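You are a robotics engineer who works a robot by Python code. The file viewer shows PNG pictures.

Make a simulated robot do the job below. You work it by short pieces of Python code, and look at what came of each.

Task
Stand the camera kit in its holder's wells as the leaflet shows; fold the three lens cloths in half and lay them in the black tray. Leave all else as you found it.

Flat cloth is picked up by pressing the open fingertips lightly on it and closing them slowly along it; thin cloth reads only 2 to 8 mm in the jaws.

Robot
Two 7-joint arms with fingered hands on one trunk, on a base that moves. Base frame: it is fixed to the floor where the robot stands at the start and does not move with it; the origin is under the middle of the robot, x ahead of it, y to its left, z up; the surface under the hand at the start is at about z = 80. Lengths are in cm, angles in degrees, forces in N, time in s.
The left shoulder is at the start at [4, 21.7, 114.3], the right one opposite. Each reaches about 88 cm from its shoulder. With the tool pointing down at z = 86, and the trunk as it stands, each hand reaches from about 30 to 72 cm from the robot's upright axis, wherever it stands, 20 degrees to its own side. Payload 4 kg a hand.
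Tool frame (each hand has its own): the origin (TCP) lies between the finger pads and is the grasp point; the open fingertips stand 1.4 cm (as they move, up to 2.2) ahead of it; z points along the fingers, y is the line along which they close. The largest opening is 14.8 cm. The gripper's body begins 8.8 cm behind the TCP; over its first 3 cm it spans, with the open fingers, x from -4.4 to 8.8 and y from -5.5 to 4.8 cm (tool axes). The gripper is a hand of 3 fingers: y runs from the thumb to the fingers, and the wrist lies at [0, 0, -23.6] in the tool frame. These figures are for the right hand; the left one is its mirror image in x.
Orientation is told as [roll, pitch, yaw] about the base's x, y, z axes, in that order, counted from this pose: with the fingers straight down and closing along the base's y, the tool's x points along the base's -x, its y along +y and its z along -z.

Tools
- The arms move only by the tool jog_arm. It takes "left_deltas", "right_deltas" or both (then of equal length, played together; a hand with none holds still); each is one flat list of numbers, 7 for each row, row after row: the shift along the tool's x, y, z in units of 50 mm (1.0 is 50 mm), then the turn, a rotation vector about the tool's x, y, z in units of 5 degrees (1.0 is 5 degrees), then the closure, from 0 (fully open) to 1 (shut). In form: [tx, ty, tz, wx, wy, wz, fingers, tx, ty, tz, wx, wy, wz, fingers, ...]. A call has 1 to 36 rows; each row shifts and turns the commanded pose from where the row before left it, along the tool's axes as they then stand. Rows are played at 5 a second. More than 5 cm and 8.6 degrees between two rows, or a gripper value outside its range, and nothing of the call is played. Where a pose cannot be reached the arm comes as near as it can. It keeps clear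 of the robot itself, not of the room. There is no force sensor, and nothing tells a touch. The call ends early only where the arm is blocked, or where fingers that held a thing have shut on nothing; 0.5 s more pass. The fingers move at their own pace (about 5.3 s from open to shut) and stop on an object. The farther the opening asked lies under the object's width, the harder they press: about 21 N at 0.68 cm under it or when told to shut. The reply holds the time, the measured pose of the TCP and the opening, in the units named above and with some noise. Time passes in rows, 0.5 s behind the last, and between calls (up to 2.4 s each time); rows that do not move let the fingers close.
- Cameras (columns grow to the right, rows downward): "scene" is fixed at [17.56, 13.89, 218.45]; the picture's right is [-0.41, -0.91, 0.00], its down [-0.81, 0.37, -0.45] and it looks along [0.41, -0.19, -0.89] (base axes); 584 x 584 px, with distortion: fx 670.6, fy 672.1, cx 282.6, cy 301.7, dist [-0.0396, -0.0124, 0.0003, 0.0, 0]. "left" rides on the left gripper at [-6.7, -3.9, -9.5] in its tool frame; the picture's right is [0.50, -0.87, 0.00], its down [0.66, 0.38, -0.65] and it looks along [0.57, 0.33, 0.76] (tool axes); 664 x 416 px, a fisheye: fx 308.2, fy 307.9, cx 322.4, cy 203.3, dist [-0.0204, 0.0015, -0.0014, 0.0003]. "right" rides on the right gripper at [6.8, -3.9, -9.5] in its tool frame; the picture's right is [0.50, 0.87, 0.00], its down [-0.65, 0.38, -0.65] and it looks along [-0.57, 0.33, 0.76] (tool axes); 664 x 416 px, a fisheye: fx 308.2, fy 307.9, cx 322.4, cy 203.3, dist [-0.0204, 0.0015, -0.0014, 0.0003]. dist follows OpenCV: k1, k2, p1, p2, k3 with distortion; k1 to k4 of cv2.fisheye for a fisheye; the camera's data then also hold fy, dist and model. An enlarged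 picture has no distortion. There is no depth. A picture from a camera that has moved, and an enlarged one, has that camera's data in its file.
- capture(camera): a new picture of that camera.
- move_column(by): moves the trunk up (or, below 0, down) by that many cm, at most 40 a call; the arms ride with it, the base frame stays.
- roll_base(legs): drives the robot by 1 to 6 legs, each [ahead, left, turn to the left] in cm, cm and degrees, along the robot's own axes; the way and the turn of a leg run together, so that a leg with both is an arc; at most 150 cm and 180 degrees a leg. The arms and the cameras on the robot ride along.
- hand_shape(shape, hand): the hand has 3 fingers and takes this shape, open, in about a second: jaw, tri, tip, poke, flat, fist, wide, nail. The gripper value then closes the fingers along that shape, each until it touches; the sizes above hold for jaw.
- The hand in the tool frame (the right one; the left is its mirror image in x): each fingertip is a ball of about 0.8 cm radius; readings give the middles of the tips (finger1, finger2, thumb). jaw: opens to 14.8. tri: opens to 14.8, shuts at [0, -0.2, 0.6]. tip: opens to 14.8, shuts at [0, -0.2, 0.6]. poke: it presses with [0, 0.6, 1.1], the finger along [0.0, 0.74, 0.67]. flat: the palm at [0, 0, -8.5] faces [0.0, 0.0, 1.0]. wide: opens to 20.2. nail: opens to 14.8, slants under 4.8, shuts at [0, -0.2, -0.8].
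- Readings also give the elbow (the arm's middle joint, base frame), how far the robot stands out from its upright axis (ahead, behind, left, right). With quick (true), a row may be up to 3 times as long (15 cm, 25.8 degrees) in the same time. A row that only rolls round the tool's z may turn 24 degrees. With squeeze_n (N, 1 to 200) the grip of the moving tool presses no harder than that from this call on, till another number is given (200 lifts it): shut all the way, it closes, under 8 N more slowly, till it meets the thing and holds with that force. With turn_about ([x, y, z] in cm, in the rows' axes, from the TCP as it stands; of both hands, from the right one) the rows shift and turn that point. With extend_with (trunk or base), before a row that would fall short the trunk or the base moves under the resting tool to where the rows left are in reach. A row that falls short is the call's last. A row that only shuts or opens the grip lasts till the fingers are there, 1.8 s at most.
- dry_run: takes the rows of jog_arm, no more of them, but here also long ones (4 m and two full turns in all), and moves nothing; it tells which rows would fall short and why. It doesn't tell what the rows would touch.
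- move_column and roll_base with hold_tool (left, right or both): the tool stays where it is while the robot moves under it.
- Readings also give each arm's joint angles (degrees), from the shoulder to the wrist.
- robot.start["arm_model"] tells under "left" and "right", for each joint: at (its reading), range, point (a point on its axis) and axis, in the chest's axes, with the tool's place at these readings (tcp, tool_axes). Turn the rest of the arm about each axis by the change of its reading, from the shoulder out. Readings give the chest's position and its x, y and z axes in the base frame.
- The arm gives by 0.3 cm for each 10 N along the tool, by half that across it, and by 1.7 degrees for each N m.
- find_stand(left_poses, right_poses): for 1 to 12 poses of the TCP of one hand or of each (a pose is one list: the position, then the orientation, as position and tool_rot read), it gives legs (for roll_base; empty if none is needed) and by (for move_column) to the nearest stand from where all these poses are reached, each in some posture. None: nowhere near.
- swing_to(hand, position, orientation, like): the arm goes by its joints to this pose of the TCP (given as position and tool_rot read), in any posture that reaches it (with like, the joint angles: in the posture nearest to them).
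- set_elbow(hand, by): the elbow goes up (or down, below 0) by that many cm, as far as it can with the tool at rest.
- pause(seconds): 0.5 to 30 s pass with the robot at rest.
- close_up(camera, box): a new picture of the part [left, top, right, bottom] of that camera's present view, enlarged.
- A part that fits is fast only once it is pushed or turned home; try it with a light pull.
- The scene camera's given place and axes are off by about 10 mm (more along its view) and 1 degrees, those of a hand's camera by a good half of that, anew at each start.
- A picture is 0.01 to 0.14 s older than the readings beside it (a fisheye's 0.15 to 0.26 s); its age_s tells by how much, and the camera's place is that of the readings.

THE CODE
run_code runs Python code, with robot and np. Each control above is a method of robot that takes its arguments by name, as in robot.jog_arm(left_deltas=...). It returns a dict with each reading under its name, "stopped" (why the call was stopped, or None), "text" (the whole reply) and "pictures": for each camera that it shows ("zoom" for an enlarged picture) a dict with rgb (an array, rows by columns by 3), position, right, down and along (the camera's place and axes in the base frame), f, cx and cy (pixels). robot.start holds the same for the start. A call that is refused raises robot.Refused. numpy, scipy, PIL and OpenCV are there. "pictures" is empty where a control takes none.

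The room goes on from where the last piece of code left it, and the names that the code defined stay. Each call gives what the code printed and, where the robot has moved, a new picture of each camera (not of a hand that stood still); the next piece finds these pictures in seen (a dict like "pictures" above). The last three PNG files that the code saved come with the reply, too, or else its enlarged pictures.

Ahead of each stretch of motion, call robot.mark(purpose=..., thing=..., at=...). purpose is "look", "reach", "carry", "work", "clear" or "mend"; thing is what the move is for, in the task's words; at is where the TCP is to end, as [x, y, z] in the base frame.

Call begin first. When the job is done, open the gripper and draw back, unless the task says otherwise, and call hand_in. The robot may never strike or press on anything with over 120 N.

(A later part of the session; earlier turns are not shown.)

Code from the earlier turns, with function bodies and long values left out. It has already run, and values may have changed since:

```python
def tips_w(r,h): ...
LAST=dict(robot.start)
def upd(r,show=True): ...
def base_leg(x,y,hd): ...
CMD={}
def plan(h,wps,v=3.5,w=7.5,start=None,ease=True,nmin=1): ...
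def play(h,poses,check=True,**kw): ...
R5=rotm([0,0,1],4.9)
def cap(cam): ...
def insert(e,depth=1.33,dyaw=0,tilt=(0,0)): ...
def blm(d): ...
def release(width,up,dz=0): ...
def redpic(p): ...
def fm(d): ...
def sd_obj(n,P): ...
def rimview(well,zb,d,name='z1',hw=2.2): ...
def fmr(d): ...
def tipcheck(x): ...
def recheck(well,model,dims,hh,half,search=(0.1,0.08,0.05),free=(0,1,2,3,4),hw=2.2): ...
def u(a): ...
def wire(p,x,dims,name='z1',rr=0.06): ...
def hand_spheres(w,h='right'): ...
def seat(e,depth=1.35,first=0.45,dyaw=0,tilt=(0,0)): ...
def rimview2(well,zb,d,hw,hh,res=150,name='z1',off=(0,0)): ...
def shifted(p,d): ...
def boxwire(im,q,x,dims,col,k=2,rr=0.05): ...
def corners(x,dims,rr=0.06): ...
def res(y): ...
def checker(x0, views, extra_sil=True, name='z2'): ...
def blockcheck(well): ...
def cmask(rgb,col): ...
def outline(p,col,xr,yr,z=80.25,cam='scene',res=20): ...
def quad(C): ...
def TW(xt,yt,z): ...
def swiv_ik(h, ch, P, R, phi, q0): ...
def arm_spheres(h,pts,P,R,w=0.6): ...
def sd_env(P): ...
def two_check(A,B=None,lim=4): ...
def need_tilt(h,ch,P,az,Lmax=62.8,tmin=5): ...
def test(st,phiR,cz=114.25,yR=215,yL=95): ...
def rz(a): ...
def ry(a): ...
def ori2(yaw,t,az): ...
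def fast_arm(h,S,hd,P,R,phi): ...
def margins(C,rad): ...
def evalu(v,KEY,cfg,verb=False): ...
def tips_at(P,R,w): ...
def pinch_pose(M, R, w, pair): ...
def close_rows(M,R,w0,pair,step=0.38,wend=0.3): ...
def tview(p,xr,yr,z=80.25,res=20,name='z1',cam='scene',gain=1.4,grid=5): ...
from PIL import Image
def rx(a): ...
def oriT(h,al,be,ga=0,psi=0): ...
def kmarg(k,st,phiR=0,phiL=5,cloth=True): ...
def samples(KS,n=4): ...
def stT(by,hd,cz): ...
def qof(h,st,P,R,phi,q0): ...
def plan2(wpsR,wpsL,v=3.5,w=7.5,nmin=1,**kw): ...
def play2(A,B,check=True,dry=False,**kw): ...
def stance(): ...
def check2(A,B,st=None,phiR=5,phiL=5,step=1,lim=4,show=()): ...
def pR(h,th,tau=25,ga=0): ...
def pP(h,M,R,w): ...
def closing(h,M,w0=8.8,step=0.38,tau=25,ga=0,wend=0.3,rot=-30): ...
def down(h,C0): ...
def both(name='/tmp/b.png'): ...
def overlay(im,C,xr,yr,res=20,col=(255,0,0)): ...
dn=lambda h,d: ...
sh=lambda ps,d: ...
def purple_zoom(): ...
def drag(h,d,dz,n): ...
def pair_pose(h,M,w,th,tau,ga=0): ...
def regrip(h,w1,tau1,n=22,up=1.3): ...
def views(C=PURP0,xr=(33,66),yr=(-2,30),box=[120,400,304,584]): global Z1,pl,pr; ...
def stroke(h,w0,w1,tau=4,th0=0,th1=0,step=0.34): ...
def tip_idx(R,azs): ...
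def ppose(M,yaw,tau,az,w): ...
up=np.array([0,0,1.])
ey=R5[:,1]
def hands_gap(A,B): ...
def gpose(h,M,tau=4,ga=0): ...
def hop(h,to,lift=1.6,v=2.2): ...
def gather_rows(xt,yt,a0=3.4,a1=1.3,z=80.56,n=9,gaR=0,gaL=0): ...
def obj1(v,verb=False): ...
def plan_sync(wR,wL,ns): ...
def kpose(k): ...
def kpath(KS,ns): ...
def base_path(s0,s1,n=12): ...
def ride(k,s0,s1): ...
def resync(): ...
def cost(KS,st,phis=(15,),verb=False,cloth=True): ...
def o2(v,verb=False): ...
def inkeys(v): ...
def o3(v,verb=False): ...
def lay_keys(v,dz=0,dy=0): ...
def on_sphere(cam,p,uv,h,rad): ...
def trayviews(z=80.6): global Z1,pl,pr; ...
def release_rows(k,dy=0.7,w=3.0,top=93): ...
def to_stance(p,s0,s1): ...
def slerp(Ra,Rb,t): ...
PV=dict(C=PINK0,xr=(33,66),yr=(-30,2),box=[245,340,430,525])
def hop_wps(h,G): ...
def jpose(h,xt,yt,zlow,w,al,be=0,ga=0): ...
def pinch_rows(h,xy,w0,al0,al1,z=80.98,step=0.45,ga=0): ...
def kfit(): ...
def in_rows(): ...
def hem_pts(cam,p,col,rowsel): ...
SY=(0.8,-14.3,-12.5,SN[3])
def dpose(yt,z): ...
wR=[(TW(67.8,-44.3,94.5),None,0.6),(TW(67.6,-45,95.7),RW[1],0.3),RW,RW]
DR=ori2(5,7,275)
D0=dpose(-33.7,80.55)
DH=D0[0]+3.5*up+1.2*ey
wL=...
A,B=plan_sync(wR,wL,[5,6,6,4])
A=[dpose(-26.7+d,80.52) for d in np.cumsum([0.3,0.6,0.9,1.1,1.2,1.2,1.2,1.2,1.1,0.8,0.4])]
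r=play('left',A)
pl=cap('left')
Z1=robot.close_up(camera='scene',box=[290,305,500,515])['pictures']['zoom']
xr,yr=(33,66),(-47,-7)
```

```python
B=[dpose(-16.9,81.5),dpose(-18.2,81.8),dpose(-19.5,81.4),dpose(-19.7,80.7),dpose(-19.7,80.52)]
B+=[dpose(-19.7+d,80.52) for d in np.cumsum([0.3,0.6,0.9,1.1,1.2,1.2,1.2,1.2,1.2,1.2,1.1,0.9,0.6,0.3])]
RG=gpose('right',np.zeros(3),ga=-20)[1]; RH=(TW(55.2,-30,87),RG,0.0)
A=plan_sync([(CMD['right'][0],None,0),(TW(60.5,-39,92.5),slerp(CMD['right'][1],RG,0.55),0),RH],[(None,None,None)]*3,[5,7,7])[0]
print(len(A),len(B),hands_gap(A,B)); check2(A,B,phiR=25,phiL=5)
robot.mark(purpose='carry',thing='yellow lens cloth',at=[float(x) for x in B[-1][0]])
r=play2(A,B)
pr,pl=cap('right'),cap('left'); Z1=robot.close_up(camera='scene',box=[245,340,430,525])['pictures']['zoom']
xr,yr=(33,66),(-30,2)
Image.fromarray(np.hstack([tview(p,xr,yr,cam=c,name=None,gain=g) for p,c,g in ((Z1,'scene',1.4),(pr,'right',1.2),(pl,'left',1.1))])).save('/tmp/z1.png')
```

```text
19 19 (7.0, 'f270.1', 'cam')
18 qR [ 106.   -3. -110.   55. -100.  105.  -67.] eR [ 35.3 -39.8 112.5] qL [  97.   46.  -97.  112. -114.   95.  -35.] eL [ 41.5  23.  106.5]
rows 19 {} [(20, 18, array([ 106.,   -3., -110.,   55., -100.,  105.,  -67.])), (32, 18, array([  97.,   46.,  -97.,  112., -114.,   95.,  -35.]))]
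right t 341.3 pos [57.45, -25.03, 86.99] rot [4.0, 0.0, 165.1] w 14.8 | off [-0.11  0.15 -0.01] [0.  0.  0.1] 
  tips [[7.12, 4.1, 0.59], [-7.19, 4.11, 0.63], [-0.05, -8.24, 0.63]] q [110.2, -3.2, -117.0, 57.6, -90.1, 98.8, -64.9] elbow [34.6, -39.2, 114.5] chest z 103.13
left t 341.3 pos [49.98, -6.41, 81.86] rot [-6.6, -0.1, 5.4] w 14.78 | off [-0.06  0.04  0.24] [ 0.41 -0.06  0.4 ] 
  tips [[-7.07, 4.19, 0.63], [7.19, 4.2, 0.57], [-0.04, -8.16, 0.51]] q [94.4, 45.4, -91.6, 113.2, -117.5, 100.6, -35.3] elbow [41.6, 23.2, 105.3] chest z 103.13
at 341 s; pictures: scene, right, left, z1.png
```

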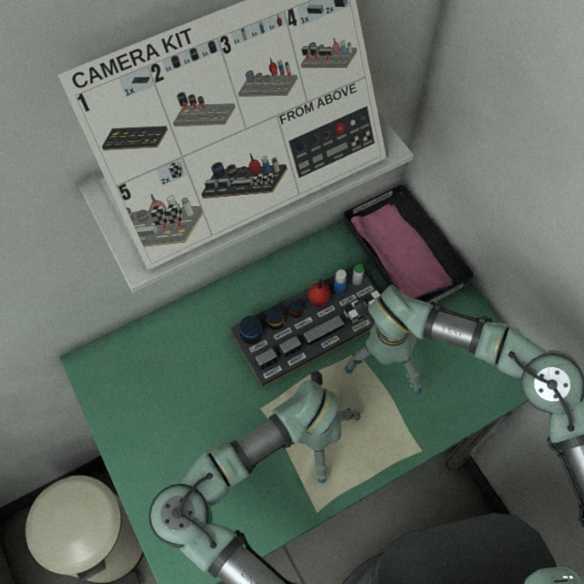

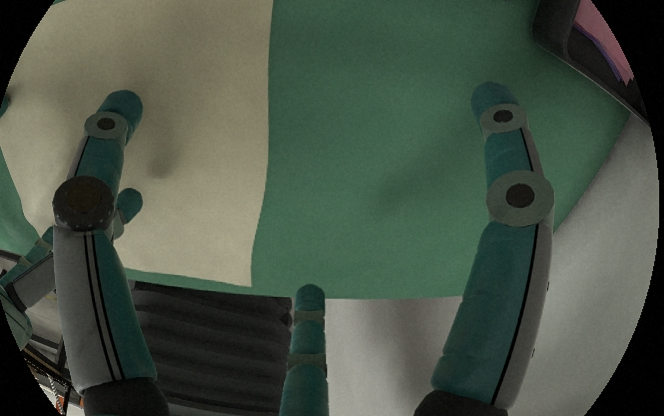

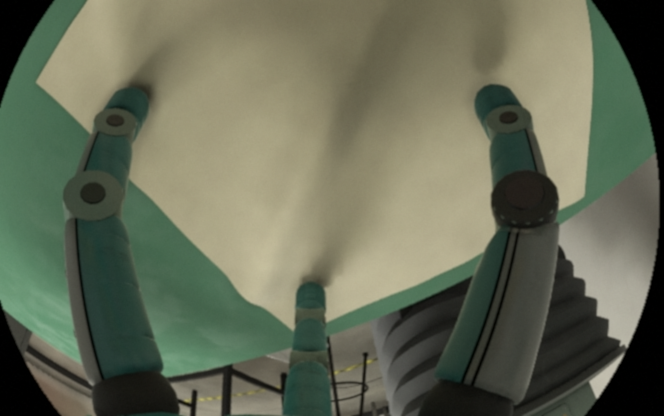

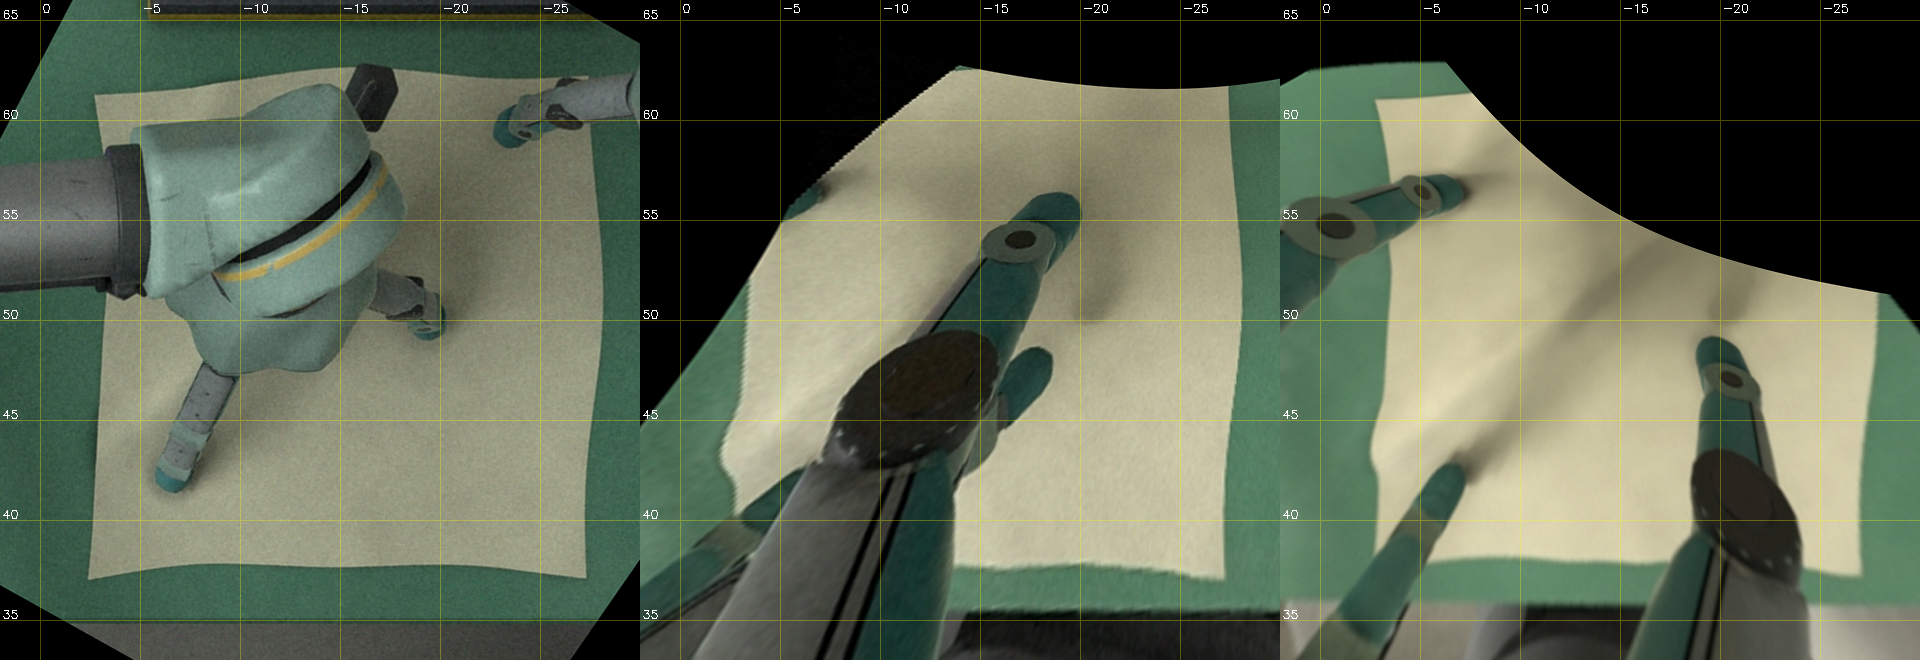

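```python
YEL0=np.array([TW(x,y,0)[:2] for x,y in np.vstack([np.linspace(a,b,120) for a,b in [((37.1,-2.45),(61.25,-2.8)),((61.25,-2.8),(62.2,-27.35)),((62.2,-27.35),(37.1,-27.25)),((37.1,-27.25),(37.1,-2.45))]])])
PV['C']=YEL0
GA,GB=gather_rows(57.4,-15.35,a0=3.8,a1=1.25,z=80.58,n=11,gaR=-20,gaL=15)
wR=[(CMD['right'][0]*0.9+0.1*GA[0][0],None,0),(GA[0][0]+1.6*up,GA[0][1],0),(GA[0][0],None,0)]
wL=[(CMD['left'][0]+1.2*up,None,0),(GB[0][0]+1.5*up,GB[0][1],0),(GB[0][0],None,0)]
A,B=plan_sync(wR,wL,[1,5,2]); A+=GA; B+=GB; check2(A,B,phiR=25,step=1)
print([round(float(tips_at(*b[:2],14.8)[:,2].min()),2) for b in B[:9]])
robot.mark(purpose='work',thing='yellow lens cloth',at=[float(x) for x in A[-1][0]])
r=play2(A,B)
for h in('right','left'): print(h,(tips_w(LAST,h)@R5).round(2))
views(**PV)
```

```text
19 qR [ 101.   -9. -111.   55. -100.   99.  -58.] eR [ 36.1 -36.1 109.4] qL [  97.   43.  -97.   97. -122.  111.  -40.] eL [ 42.4  21.2 106.4]
rows 20 {'arms': (0.7, 'f270.0', 'f270.0', 19)} [(14, 19, array([ 101.,   -9., -111.,   55., -100.,   99.,  -58.])), (32, 0, array([  99.,   46.,  -97.,  112., -112.,   96.,  -36.]))]
[81.72, 82.02, 82.28, 82.52, 82.38, 82.08, 81.58, 80.58, 80.58]
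right t 345.9 pos [56.54, -19.44, 81.85] rot [3.6, 0.2, 164.9] w 14.78 | off [0.04 0.06 0.1 ] [ 0.33 -0.3  -0.1 ] 
  tips [[7.12, 4.1, 0.59], [-7.19, 4.11, 0.63], [0.01, -8.3, 0.64]] q [105.2, -8.7, -116.1, 57.5, -91.5, 93.8, -56.2] elbow [35.6, -35.9, 111.3] chest z 103.13
left t 345.9 pos [55.57, -1.36, 81.89] rot [3.7, -0.1, 20.0] w 14.66 | off [-0.04  0.14  0.14] [-0.25 -0.2  -0.  ] 
  tips [[-7.07, 4.19, 0.63], [7.07, 4.11, 0.58], [0.07, -8.21, 0.46]] q [98.8, 42.6, -98.7, 98.3, -119.8, 109.5, -37.6] elbow [42.2, 21.7, 107.2] chest z 103.13
right [[ 59.95 -30.51  81.54]
 [ 46.5  -25.63  81.45]
 [ 57.51 -16.46  80.69]]
left [[ 60.98  -0.18  81.54]
 [ 47.35  -3.95  81.56]
 [ 57.31 -14.    80.9 ]]
at 346 s; pictures: scene, right, left, z1.png
```

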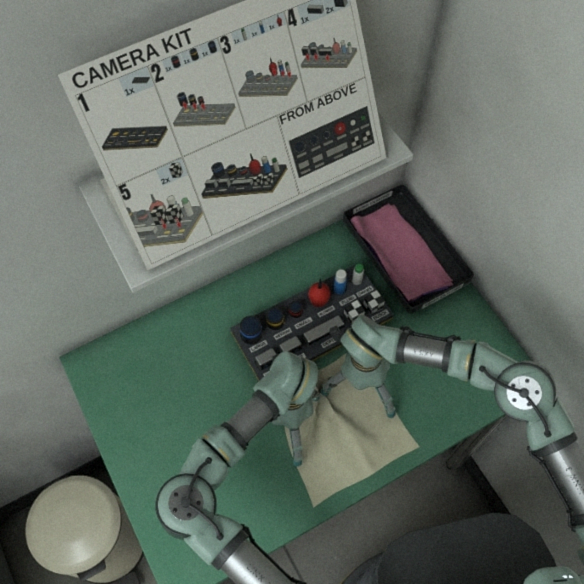

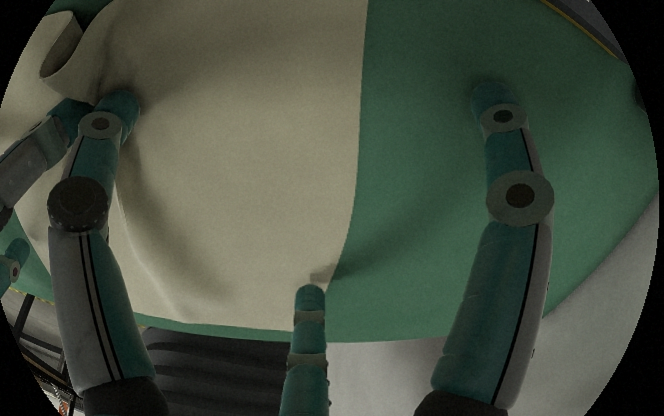

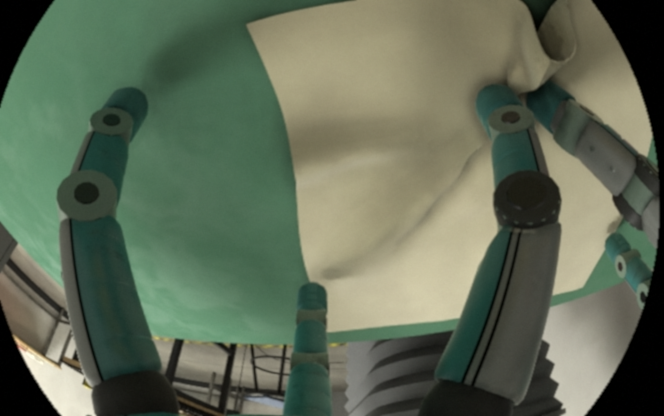

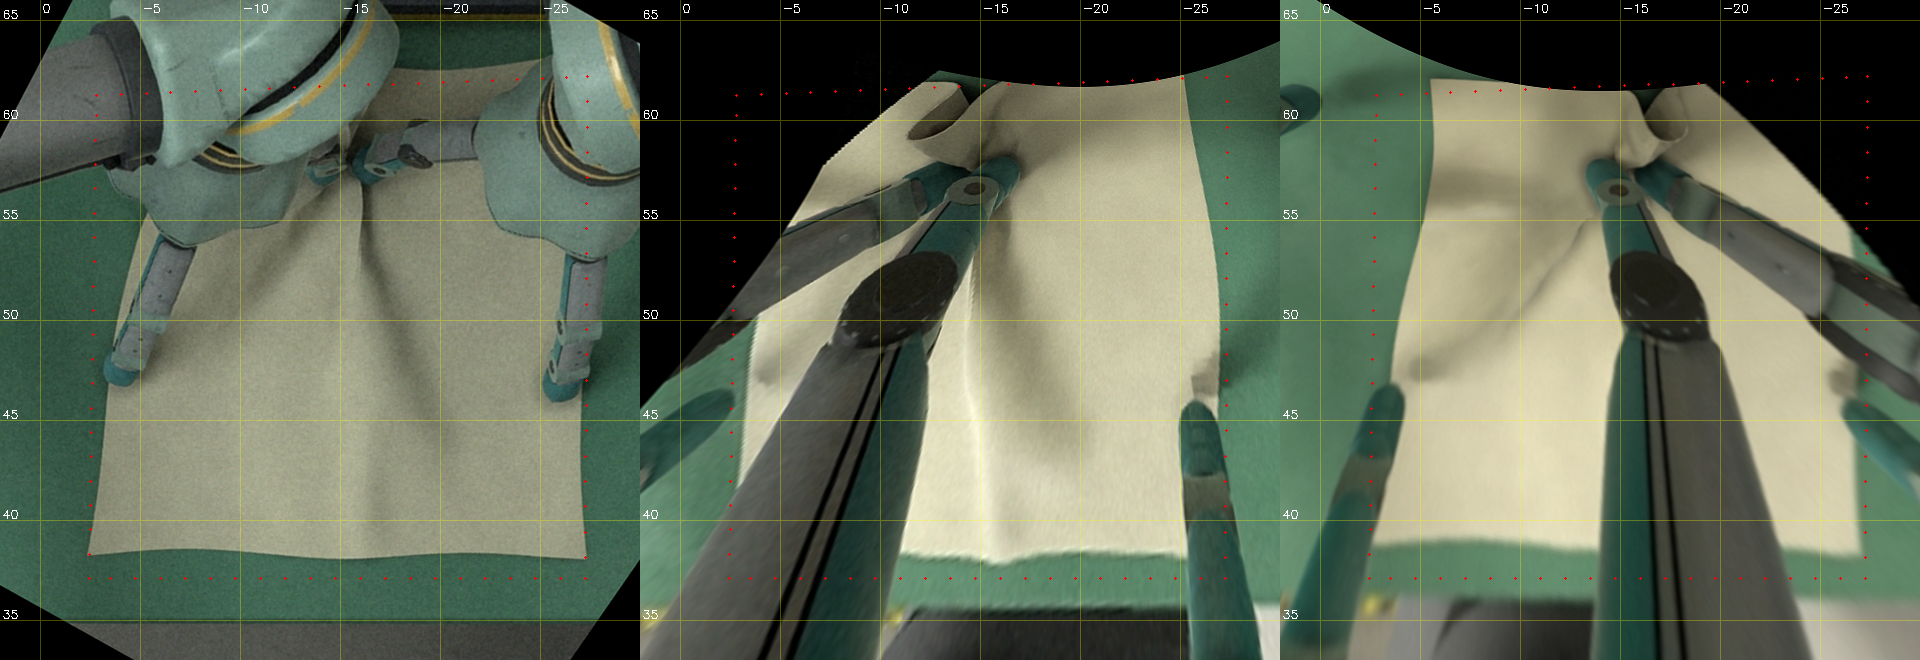

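```python
GA,GB=gather_rows(42.8,-15.0,a0=3.8,a1=1.25,z=80.58,n=11,gaR=-20,gaL=15)
A,B=plan_sync(hop_wps('right',GA),hop_wps('left',GB),[1,4,4,2]); A+=GA; B+=GB; check2(A,B,phiR=25,step=2)
robot.mark(purpose='work',thing='yellow lens cloth',at=[float(x) for x in A[-1][0]])
r=play2(A,B)
for h in('right','left'): print(h,(tips_w(LAST,h)@R5).round(2))
views(**PV)
```

```text
22 qR [ 108.    4. -109.  101. -100.   88.  -22.] eR [ 34.3 -44.1 113.9] qL [  99.   47.  -97.  130. -119.  109.  -10.] eL [ 40.9  23.9 107.1]
rows 23 {'arms': (0.7, 'f270.0', 'f270.0', 22)} [(15, 0, array([ 102.,   -8., -110.,   55., -100.,  100.,  -59.])), (12, 10, array([ 100.,   52.,  -98.,  132., -119.,  109.,  -13.]))]
right t 351.2 pos [41.86, -20.26, 81.88] rot [3.7, 0.1, 164.9] w 14.78 | off [-0.07  0.14  0.13] [ 0.26 -0.17 -0.1 ] 
  tips [[7.12, 4.1, 0.59], [-7.19, 4.11, 0.63], [0.05, -8.19, 0.62]] q [111.0, 4.2, -110.9, 102.5, -96.9, 84.7, -21.1] elbow [33.7, -43.7, 115.3] chest z 103.13
left t 351.2 pos [41.02, -2.25, 81.89] rot [3.7, -0.1, 20.1] w 14.62 | off [-0.01  0.15  0.14] [-0.25 -0.2   0.1 ] 
  tips [[-7.07, 4.19, 0.63], [7.07, 4.11, 0.58], [-0.08, -8.14, 0.56]] q [96.8, 47.2, -93.2, 130.8, -120.6, 112.0, -10.4] elbow [41.0, 24.2, 106.2] chest z 103.13
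right [[ 45.26 -30.08  81.57]
 [ 31.8  -25.19  81.5 ]
 [ 42.81 -16.14  80.73]]
left [[ 46.39   0.18  81.54]
 [ 32.77  -3.61  81.56]
 [ 42.88 -13.53  80.81]]
at 351 s; pictures: scene, right, left, z1.png
```

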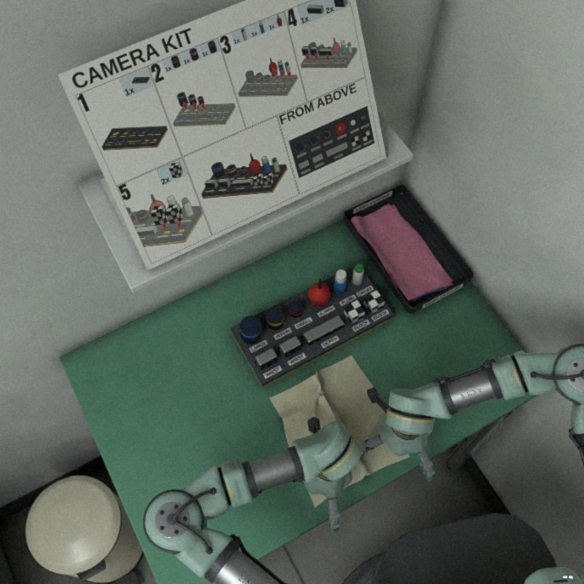

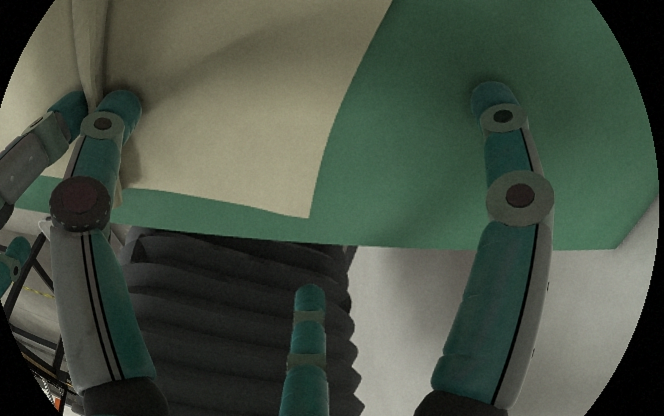

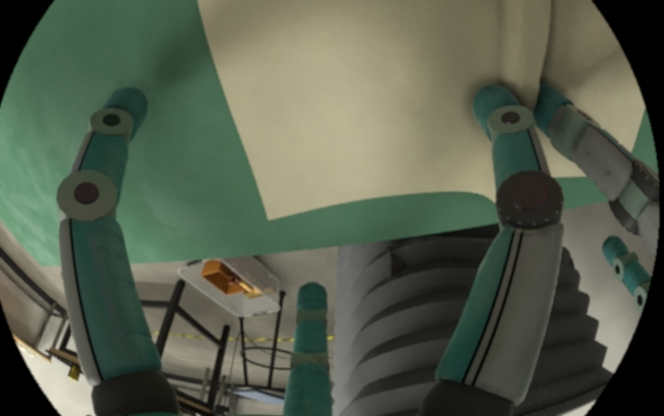

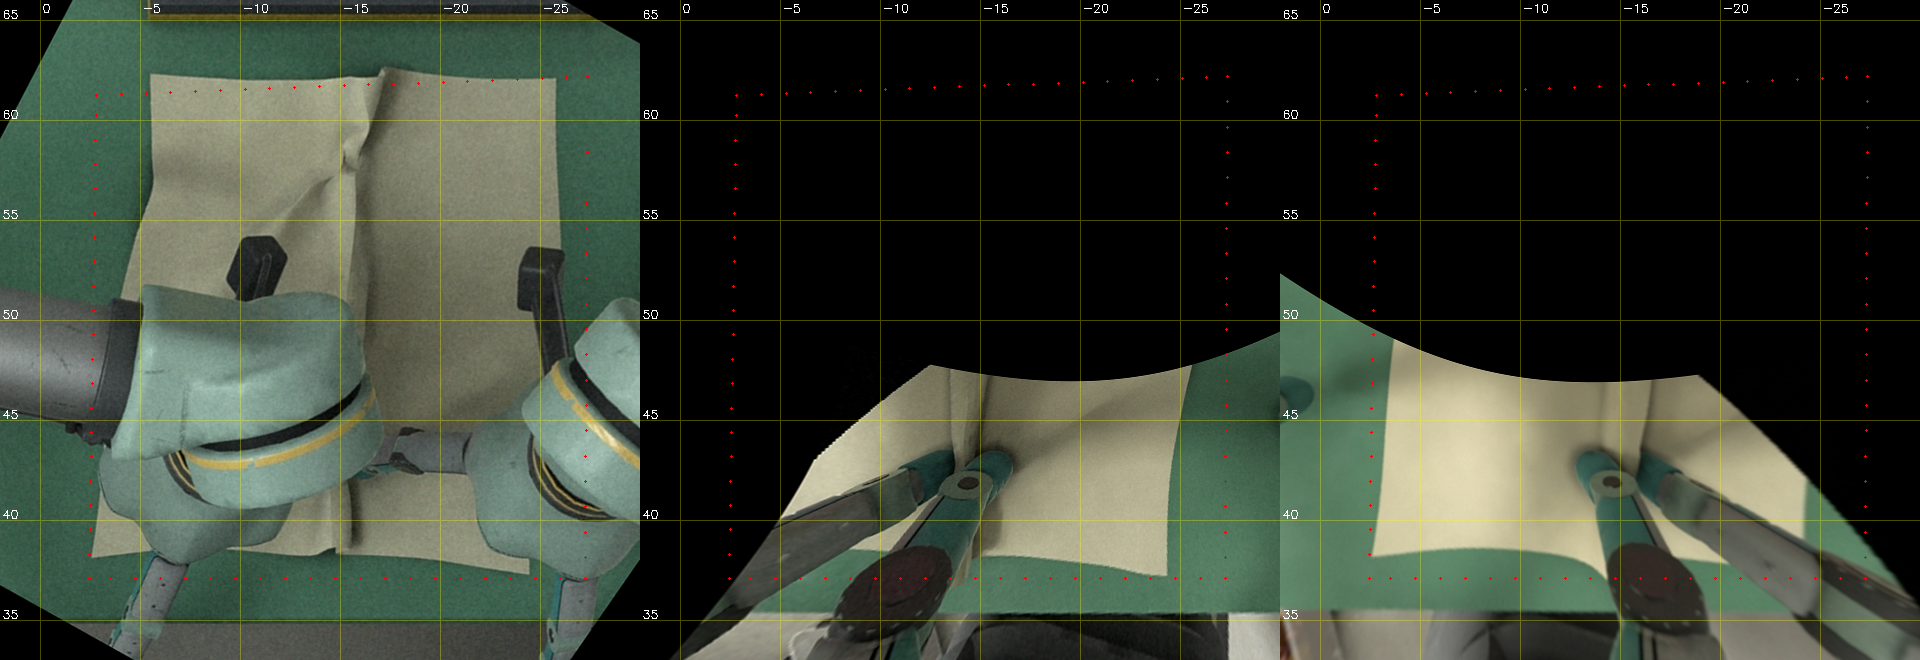

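```python
GB=[gpose('left',TW(43.3,y,80.52),ga=15) for y in np.linspace(-10.9,-13.65,12)]
P0=CMD['left'][0]
B=[(P0+0.9*up+0.5*ey,GB[0][1],0),(P0*0.4+GB[0][0]*0.6+1.3*up,GB[0][1],0),(GB[0][0]+0.8*up,GB[0][1],0),GB[0]]+GB
robot.mark(purpose='mend',thing='yellow lens cloth',at=[float(x) for x in B[-1][0]])
r=play('left',B); print((tips_w(LAST,'left')@R5).round(2))
views(**PV)
```

```text
left t 354.9 pos [41.46, -2.11, 81.9] rot [3.6, -0.1, 20.0] w 14.75 | off [-0.06  0.14  0.21] [-0.34 -0.23 -0.  ] 
  tips [[-7.07, 4.19, 0.63], [7.07, 4.11, 0.58], [-0.03, -8.33, 0.63]] q [96.8, 47.4, -93.3, 130.0, -120.7, 111.9, -11.5] elbow [40.9, 24.4, 106.2] chest z 103.13
[[ 46.86   0.27  81.55]
 [ 33.22  -3.49  81.57]
 [ 43.31 -13.62  80.75]]
at 355 s; pictures: scene, left, z1.png
```

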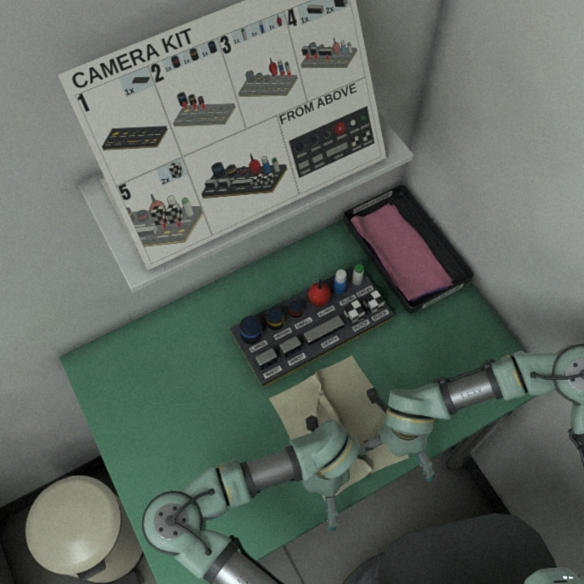

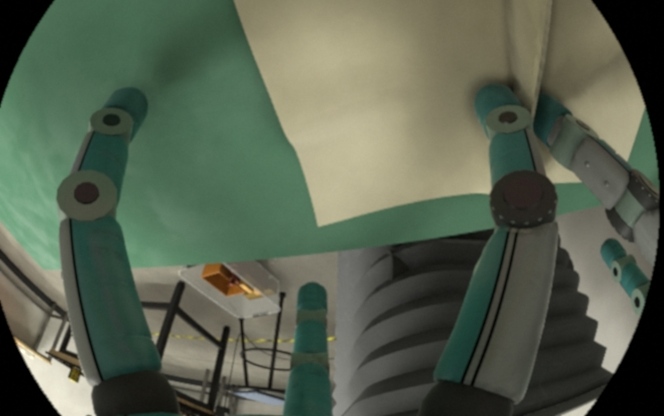

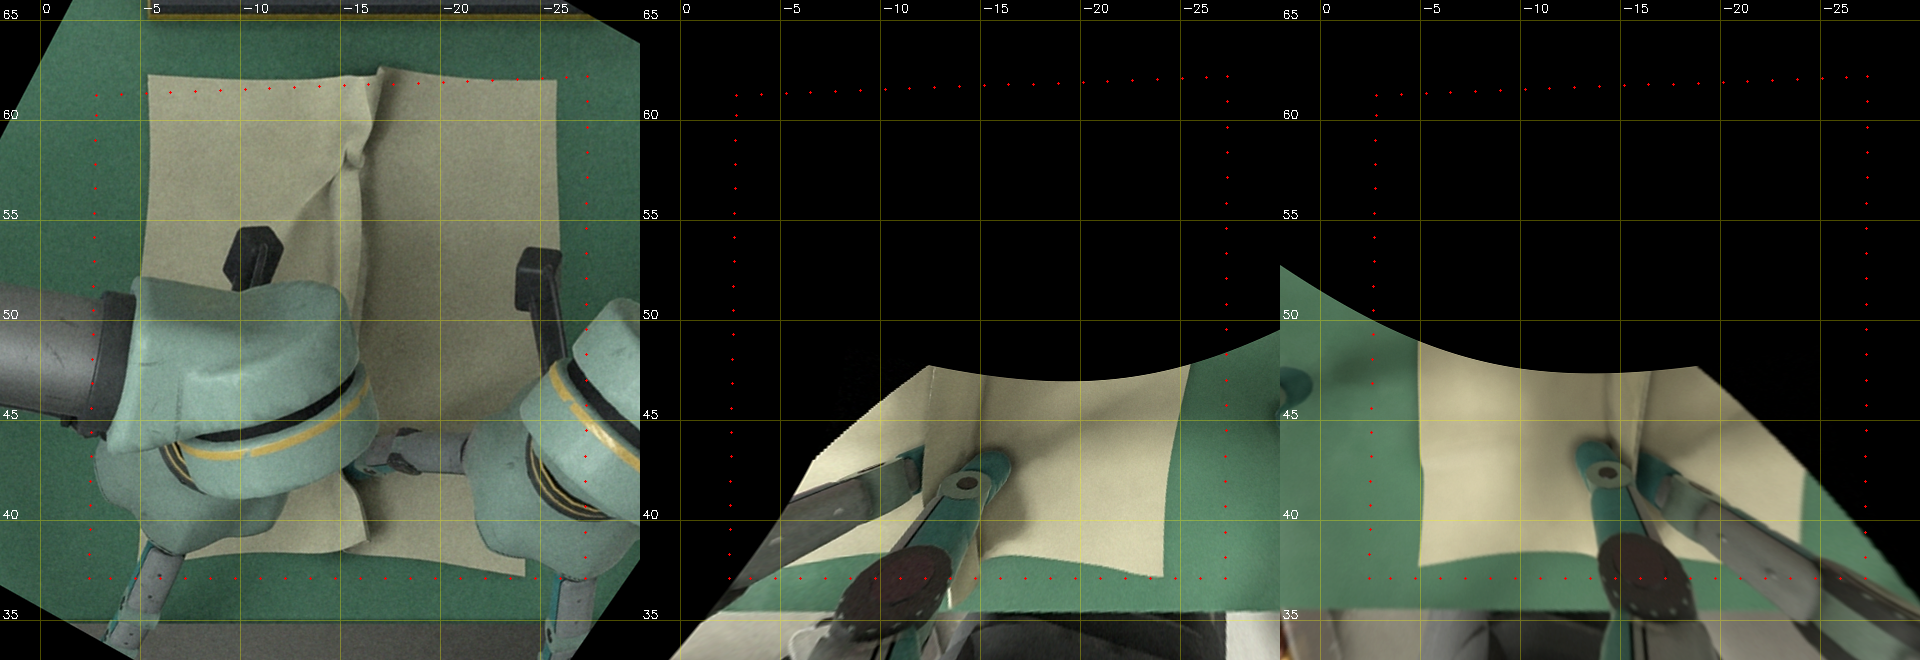

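```python
PN,PF=(42.3,-14.95),(58.6,-15.6); GAM=-2; WP=5.8
JR=jpose('right',*PN,81.1,WP,6,ga=GAM); JL=jpose('left',*PF,81.1,WP,6,ga=GAM)
wR=[(CMD['right'][0]+1.6*up-0.9*ey,None,0.05),(TW(40.3,-23,85.5),slerp(CMD['right'][1],JR[1],0.4),0.26),(TW(41.3,-17.6,85.8),slerp(CMD['right'][1],JR[1],0.9),0.51),(JR[0]+2.7*up,JR[1],JR[2]),JR]
wL=[(CMD['left'][0]+1.6*up+0.7*ey+[0.5,0,0],None,0.05),(TW(52.7,-6.3,85.6),slerp(CMD['left'][1],JL[1],0.4),0.26),(TW(58.3,-13,85.9),slerp(CMD['left'][1],JL[1],0.9),0.51),(JL[0]+2.7*up,JL[1],JL[2]),JL]
A,B=plan_sync(wR,wL,[2,6,6,3,3]); mn=hands_gap(A,B); print(mn); check2(A,B,phiR=25,step=1,lim=3)
if mn[0]>1.5:
    robot.mark(purpose='reach',thing='yellow lens cloth',at=[float(x) for x in JR[0]])
    r=play2(A,B); both()
```

```text
(2.2, 'cam', 'palm')
19 qR [ 108.   -5. -106.   97. -103.   83.  -31.] eR [ 35.1 -38.4 113.7] qL [  96.   33.  -96.   90. -123.  104.  -50.] eL [ 44.6  15.2 106.4]
rows 20 {'arms': (2.2, 'cam', 'palm', 14), 'L:holder': (1.7, 'f30.0', 19)} [(18, 17, array([ 110.,   -5., -105.,   96., -102.,   85.,  -33.])), (15, 0, array([ 100.,   48.,  -97.,  129., -118.,  109.,  -13.]))]
right t 359.6 pos [43.27, -11.99, 82.07] rot [0.0, 6.1, -177.1] w 5.86 | off [-0.14  0.22  0.04] [ 0.01 -0.1   0.  ] 
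  tips [[3.31, 1.88, 0.54], [-3.02, 1.85, 0.64], [0.0, -3.67, 0.54]] q [110.7, -5.1, -108.1, 98.2, -100.6, 79.9, -29.5] elbow [34.5, -37.8, 115.1] chest z 103.13
left t 359.6 pos [59.51, -9.51, 82.19] rot [-0.1, -6.0, 3.0] w 5.79 | off [-0.1   0.11  0.16] [-0.1  -0.01  0.09] 
  tips [[-3.24, 1.8, 0.62], [3.17, 1.85, 0.68], [0.06, -3.75, 0.58]] q [98.1, 32.4, -97.9, 91.1, -120.9, 101.9, -47.6] elbow [44.5, 15.6, 107.4] chest z 103.13
at 360 s; pictures: scene, right, left, b.png
```

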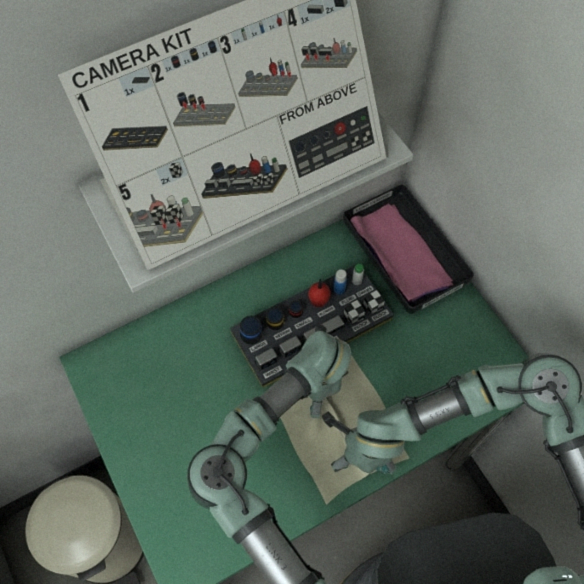

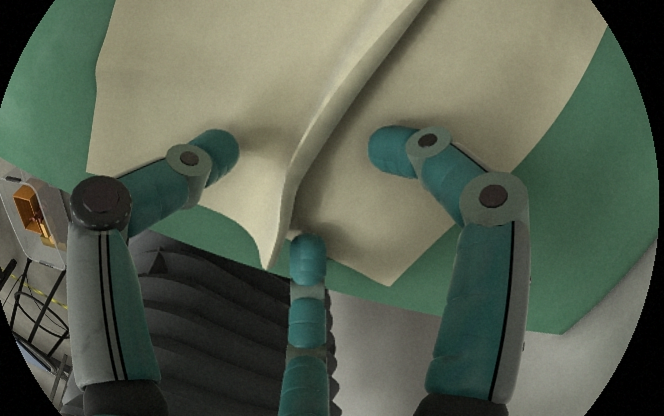

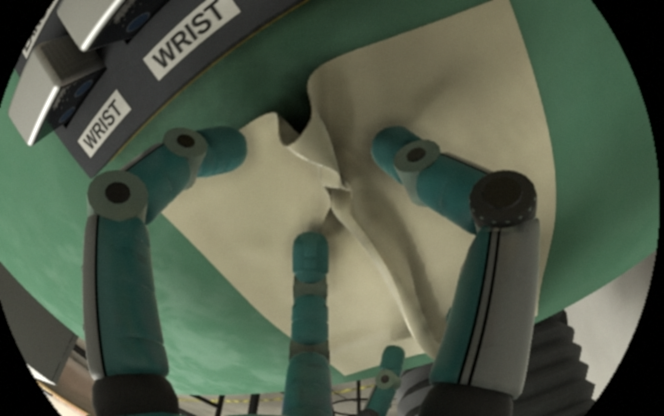

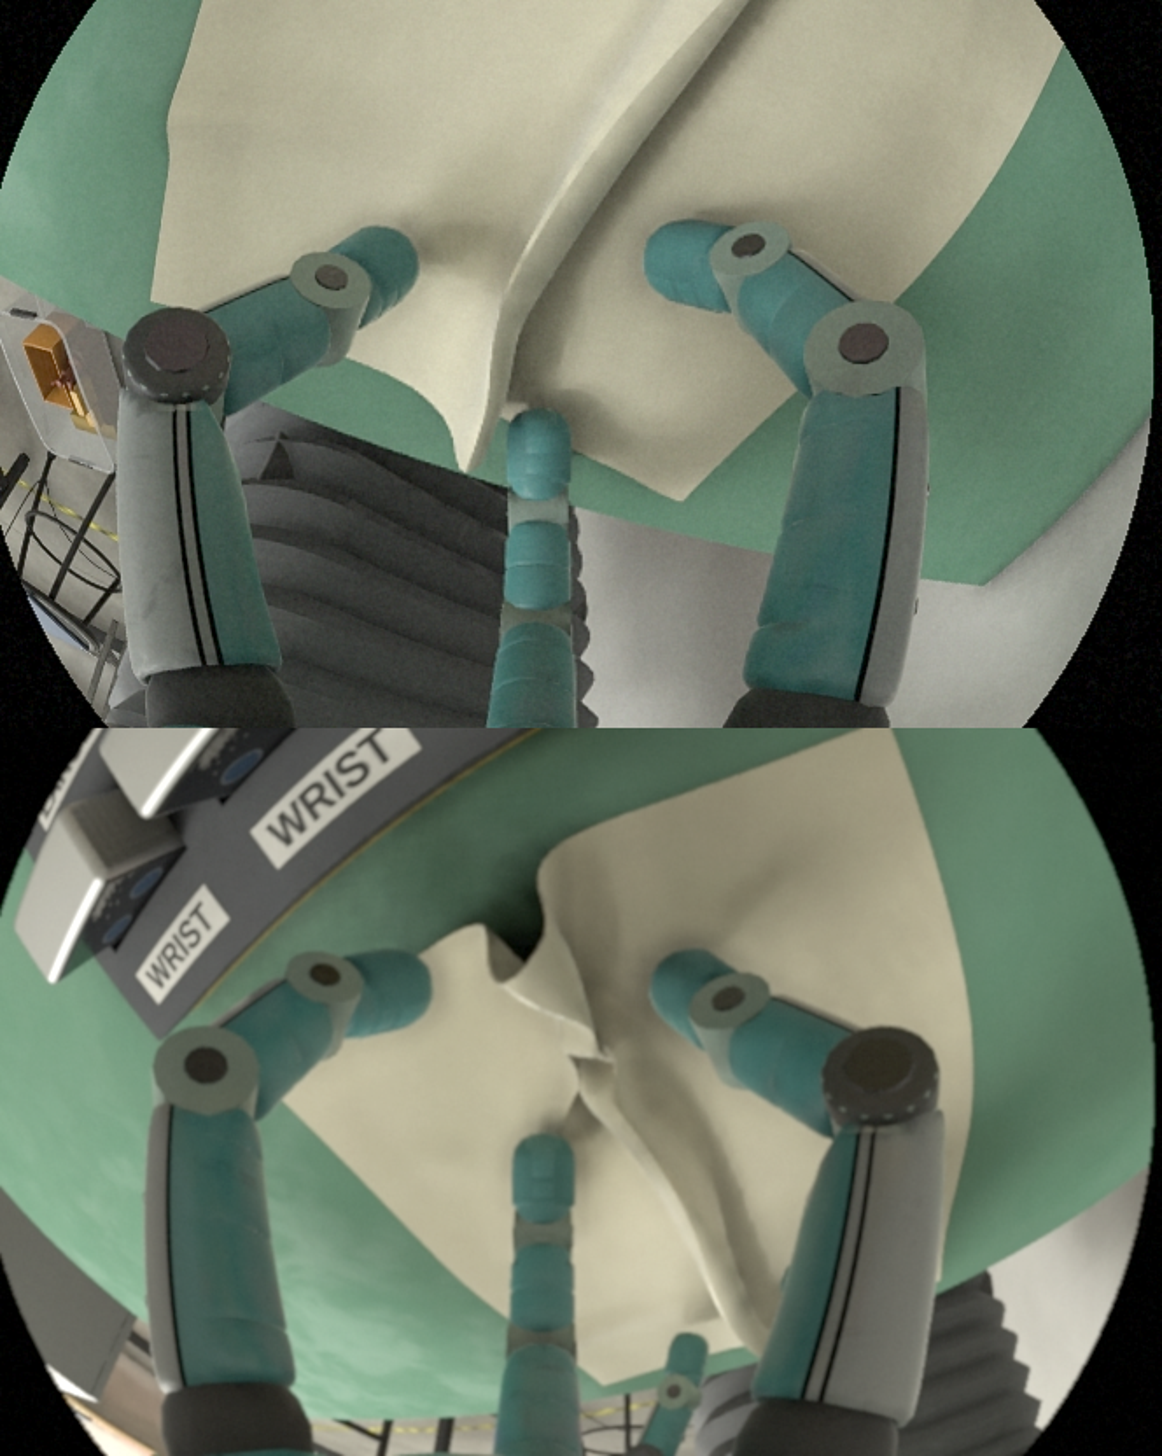

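```python
PF2=(58.9,-15.75); PN2=(42.5,-15.05)
A=pinch_rows('right',PN2,WP,6,12,ga=GAM); B=pinch_rows('left',PF2,WP,6,8,z=80.9,ga=GAM); print(hands_gap(A,B),len(A))
robot.mark(purpose='work',thing='yellow lens cloth',at=[float(x) for x in A[-1][0]])
r=play2(A,B)
if min(LAST['right_width'],LAST['left_width'])>0.25 and not r['stopped']:
    K0,SPAN=kfit(); c=K0[:3]; g=K0[3]; K0[4:]=[12,0,8,0]; print(K0,SPAN)
    K1=[c[0],c[1],84.5,g,13,0,10,0]; K2=[c[0]+0.6,c[1]+0.3,94.5,-1.5,19,3,17,6]; K3=[52,-14.5,100,-1,21,5,19,9]
    A,B=kpath([K0,K1,K2,K3],[4,6,5]); check2(A,B,phiR=25,step=2)
    robot.mark(purpose='work',thing='yellow lens cloth',at=[float(x) for x in A[-1][0]])
    r=play2(A,B); KC=np.array(K3,float)
both();
```

```text
(2.5, 'cam', 'palm') 13
right t 362.7 pos [43.4, -11.44, 81.8] rot [0.2, 12.1, -177.0] w 0.99 | off [-0.12  0.17  0.03] [-0.19 -0.11  0.06] 
  tips [[0.53, 0.34, 0.3], [-0.58, 0.33, 0.31], [-0.01, -1.07, 0.32]] q [111.8, -6.0, -109.0, 102.7, -107.1, 77.3, -20.8] elbow [34.3, -37.2, 115.7] chest z 103.13
left t 362.7 pos [59.86, -10.3, 81.78] rot [-0.3, -8.0, 3.0] w 1.47 | off [-0.07  0.13  0.14] [-0.3  -0.02  0.06] 
  tips [[-0.47, 0.28, 0.2], [0.5, 0.38, 0.18], [-0.06, -1.02, 0.36]] q [97.6, 31.6, -97.8, 91.6, -122.7, 100.6, -45.4] elbow [44.6, 15.1, 107.1] chest z 103.13
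[ 50.67 -15.4   81.31  -0.79  12.     0.     8.     0.  ] 16.43241509809537
14 qR [ 123.   -6.  -90.   92. -112.  105.  -42.] eR [ 30.9 -36.6 123. ] qL [ 116.   36.  -95.   92. -117.  103.  -48.] eL [ 41.1  18.1 116.7]
rows 15 {'L:holder': (3.0, 'f30.1', 0), 'arms': (2.4, 'cam', 'neck', 14)} [(17, 14, array([ 123.,   -6.,  -90.,   92., -112.,  105.,  -42.])), (39, 4, array([ 100.,   32.,  -95.,   93., -125.,  106.,  -46.]))]
right t 366.5 pos [44.54, -10.28, 100.43] rot [5.2, 20.9, -174.3] w 0.99 | off [-0.17  0.26  0.06] [ 0.14  0.03 -0.06] 
  tips [[0.53, 0.34, 0.3], [-0.58, 0.33, 0.31], [-0.01, -1.07, 0.32]] q [132.6, -6.1, -99.6, 93.7, -96.5, 90.5, -38.0] elbow [27.6, -35.5, 127.2] chest z 103.13
left t 366.5 pos [61.02, -9.33, 100.52] rot [-9.5, -18.8, 7.0] w 1.44 | off [-0.09  0.07  0.15] [ 0.01 -0.04  0.02] 
  tips [[-0.47, 0.28, 0.2], [0.5, 0.38, 0.18], [-0.06, -1.02, 0.36]] q [114.2, 36.0, -90.8, 93.0, -120.3, 107.5, -48.7] elbow [41.39, 18.3, 116.0] chest z 103.13
at 367 s; pictures: scene, right, left, b.png
```

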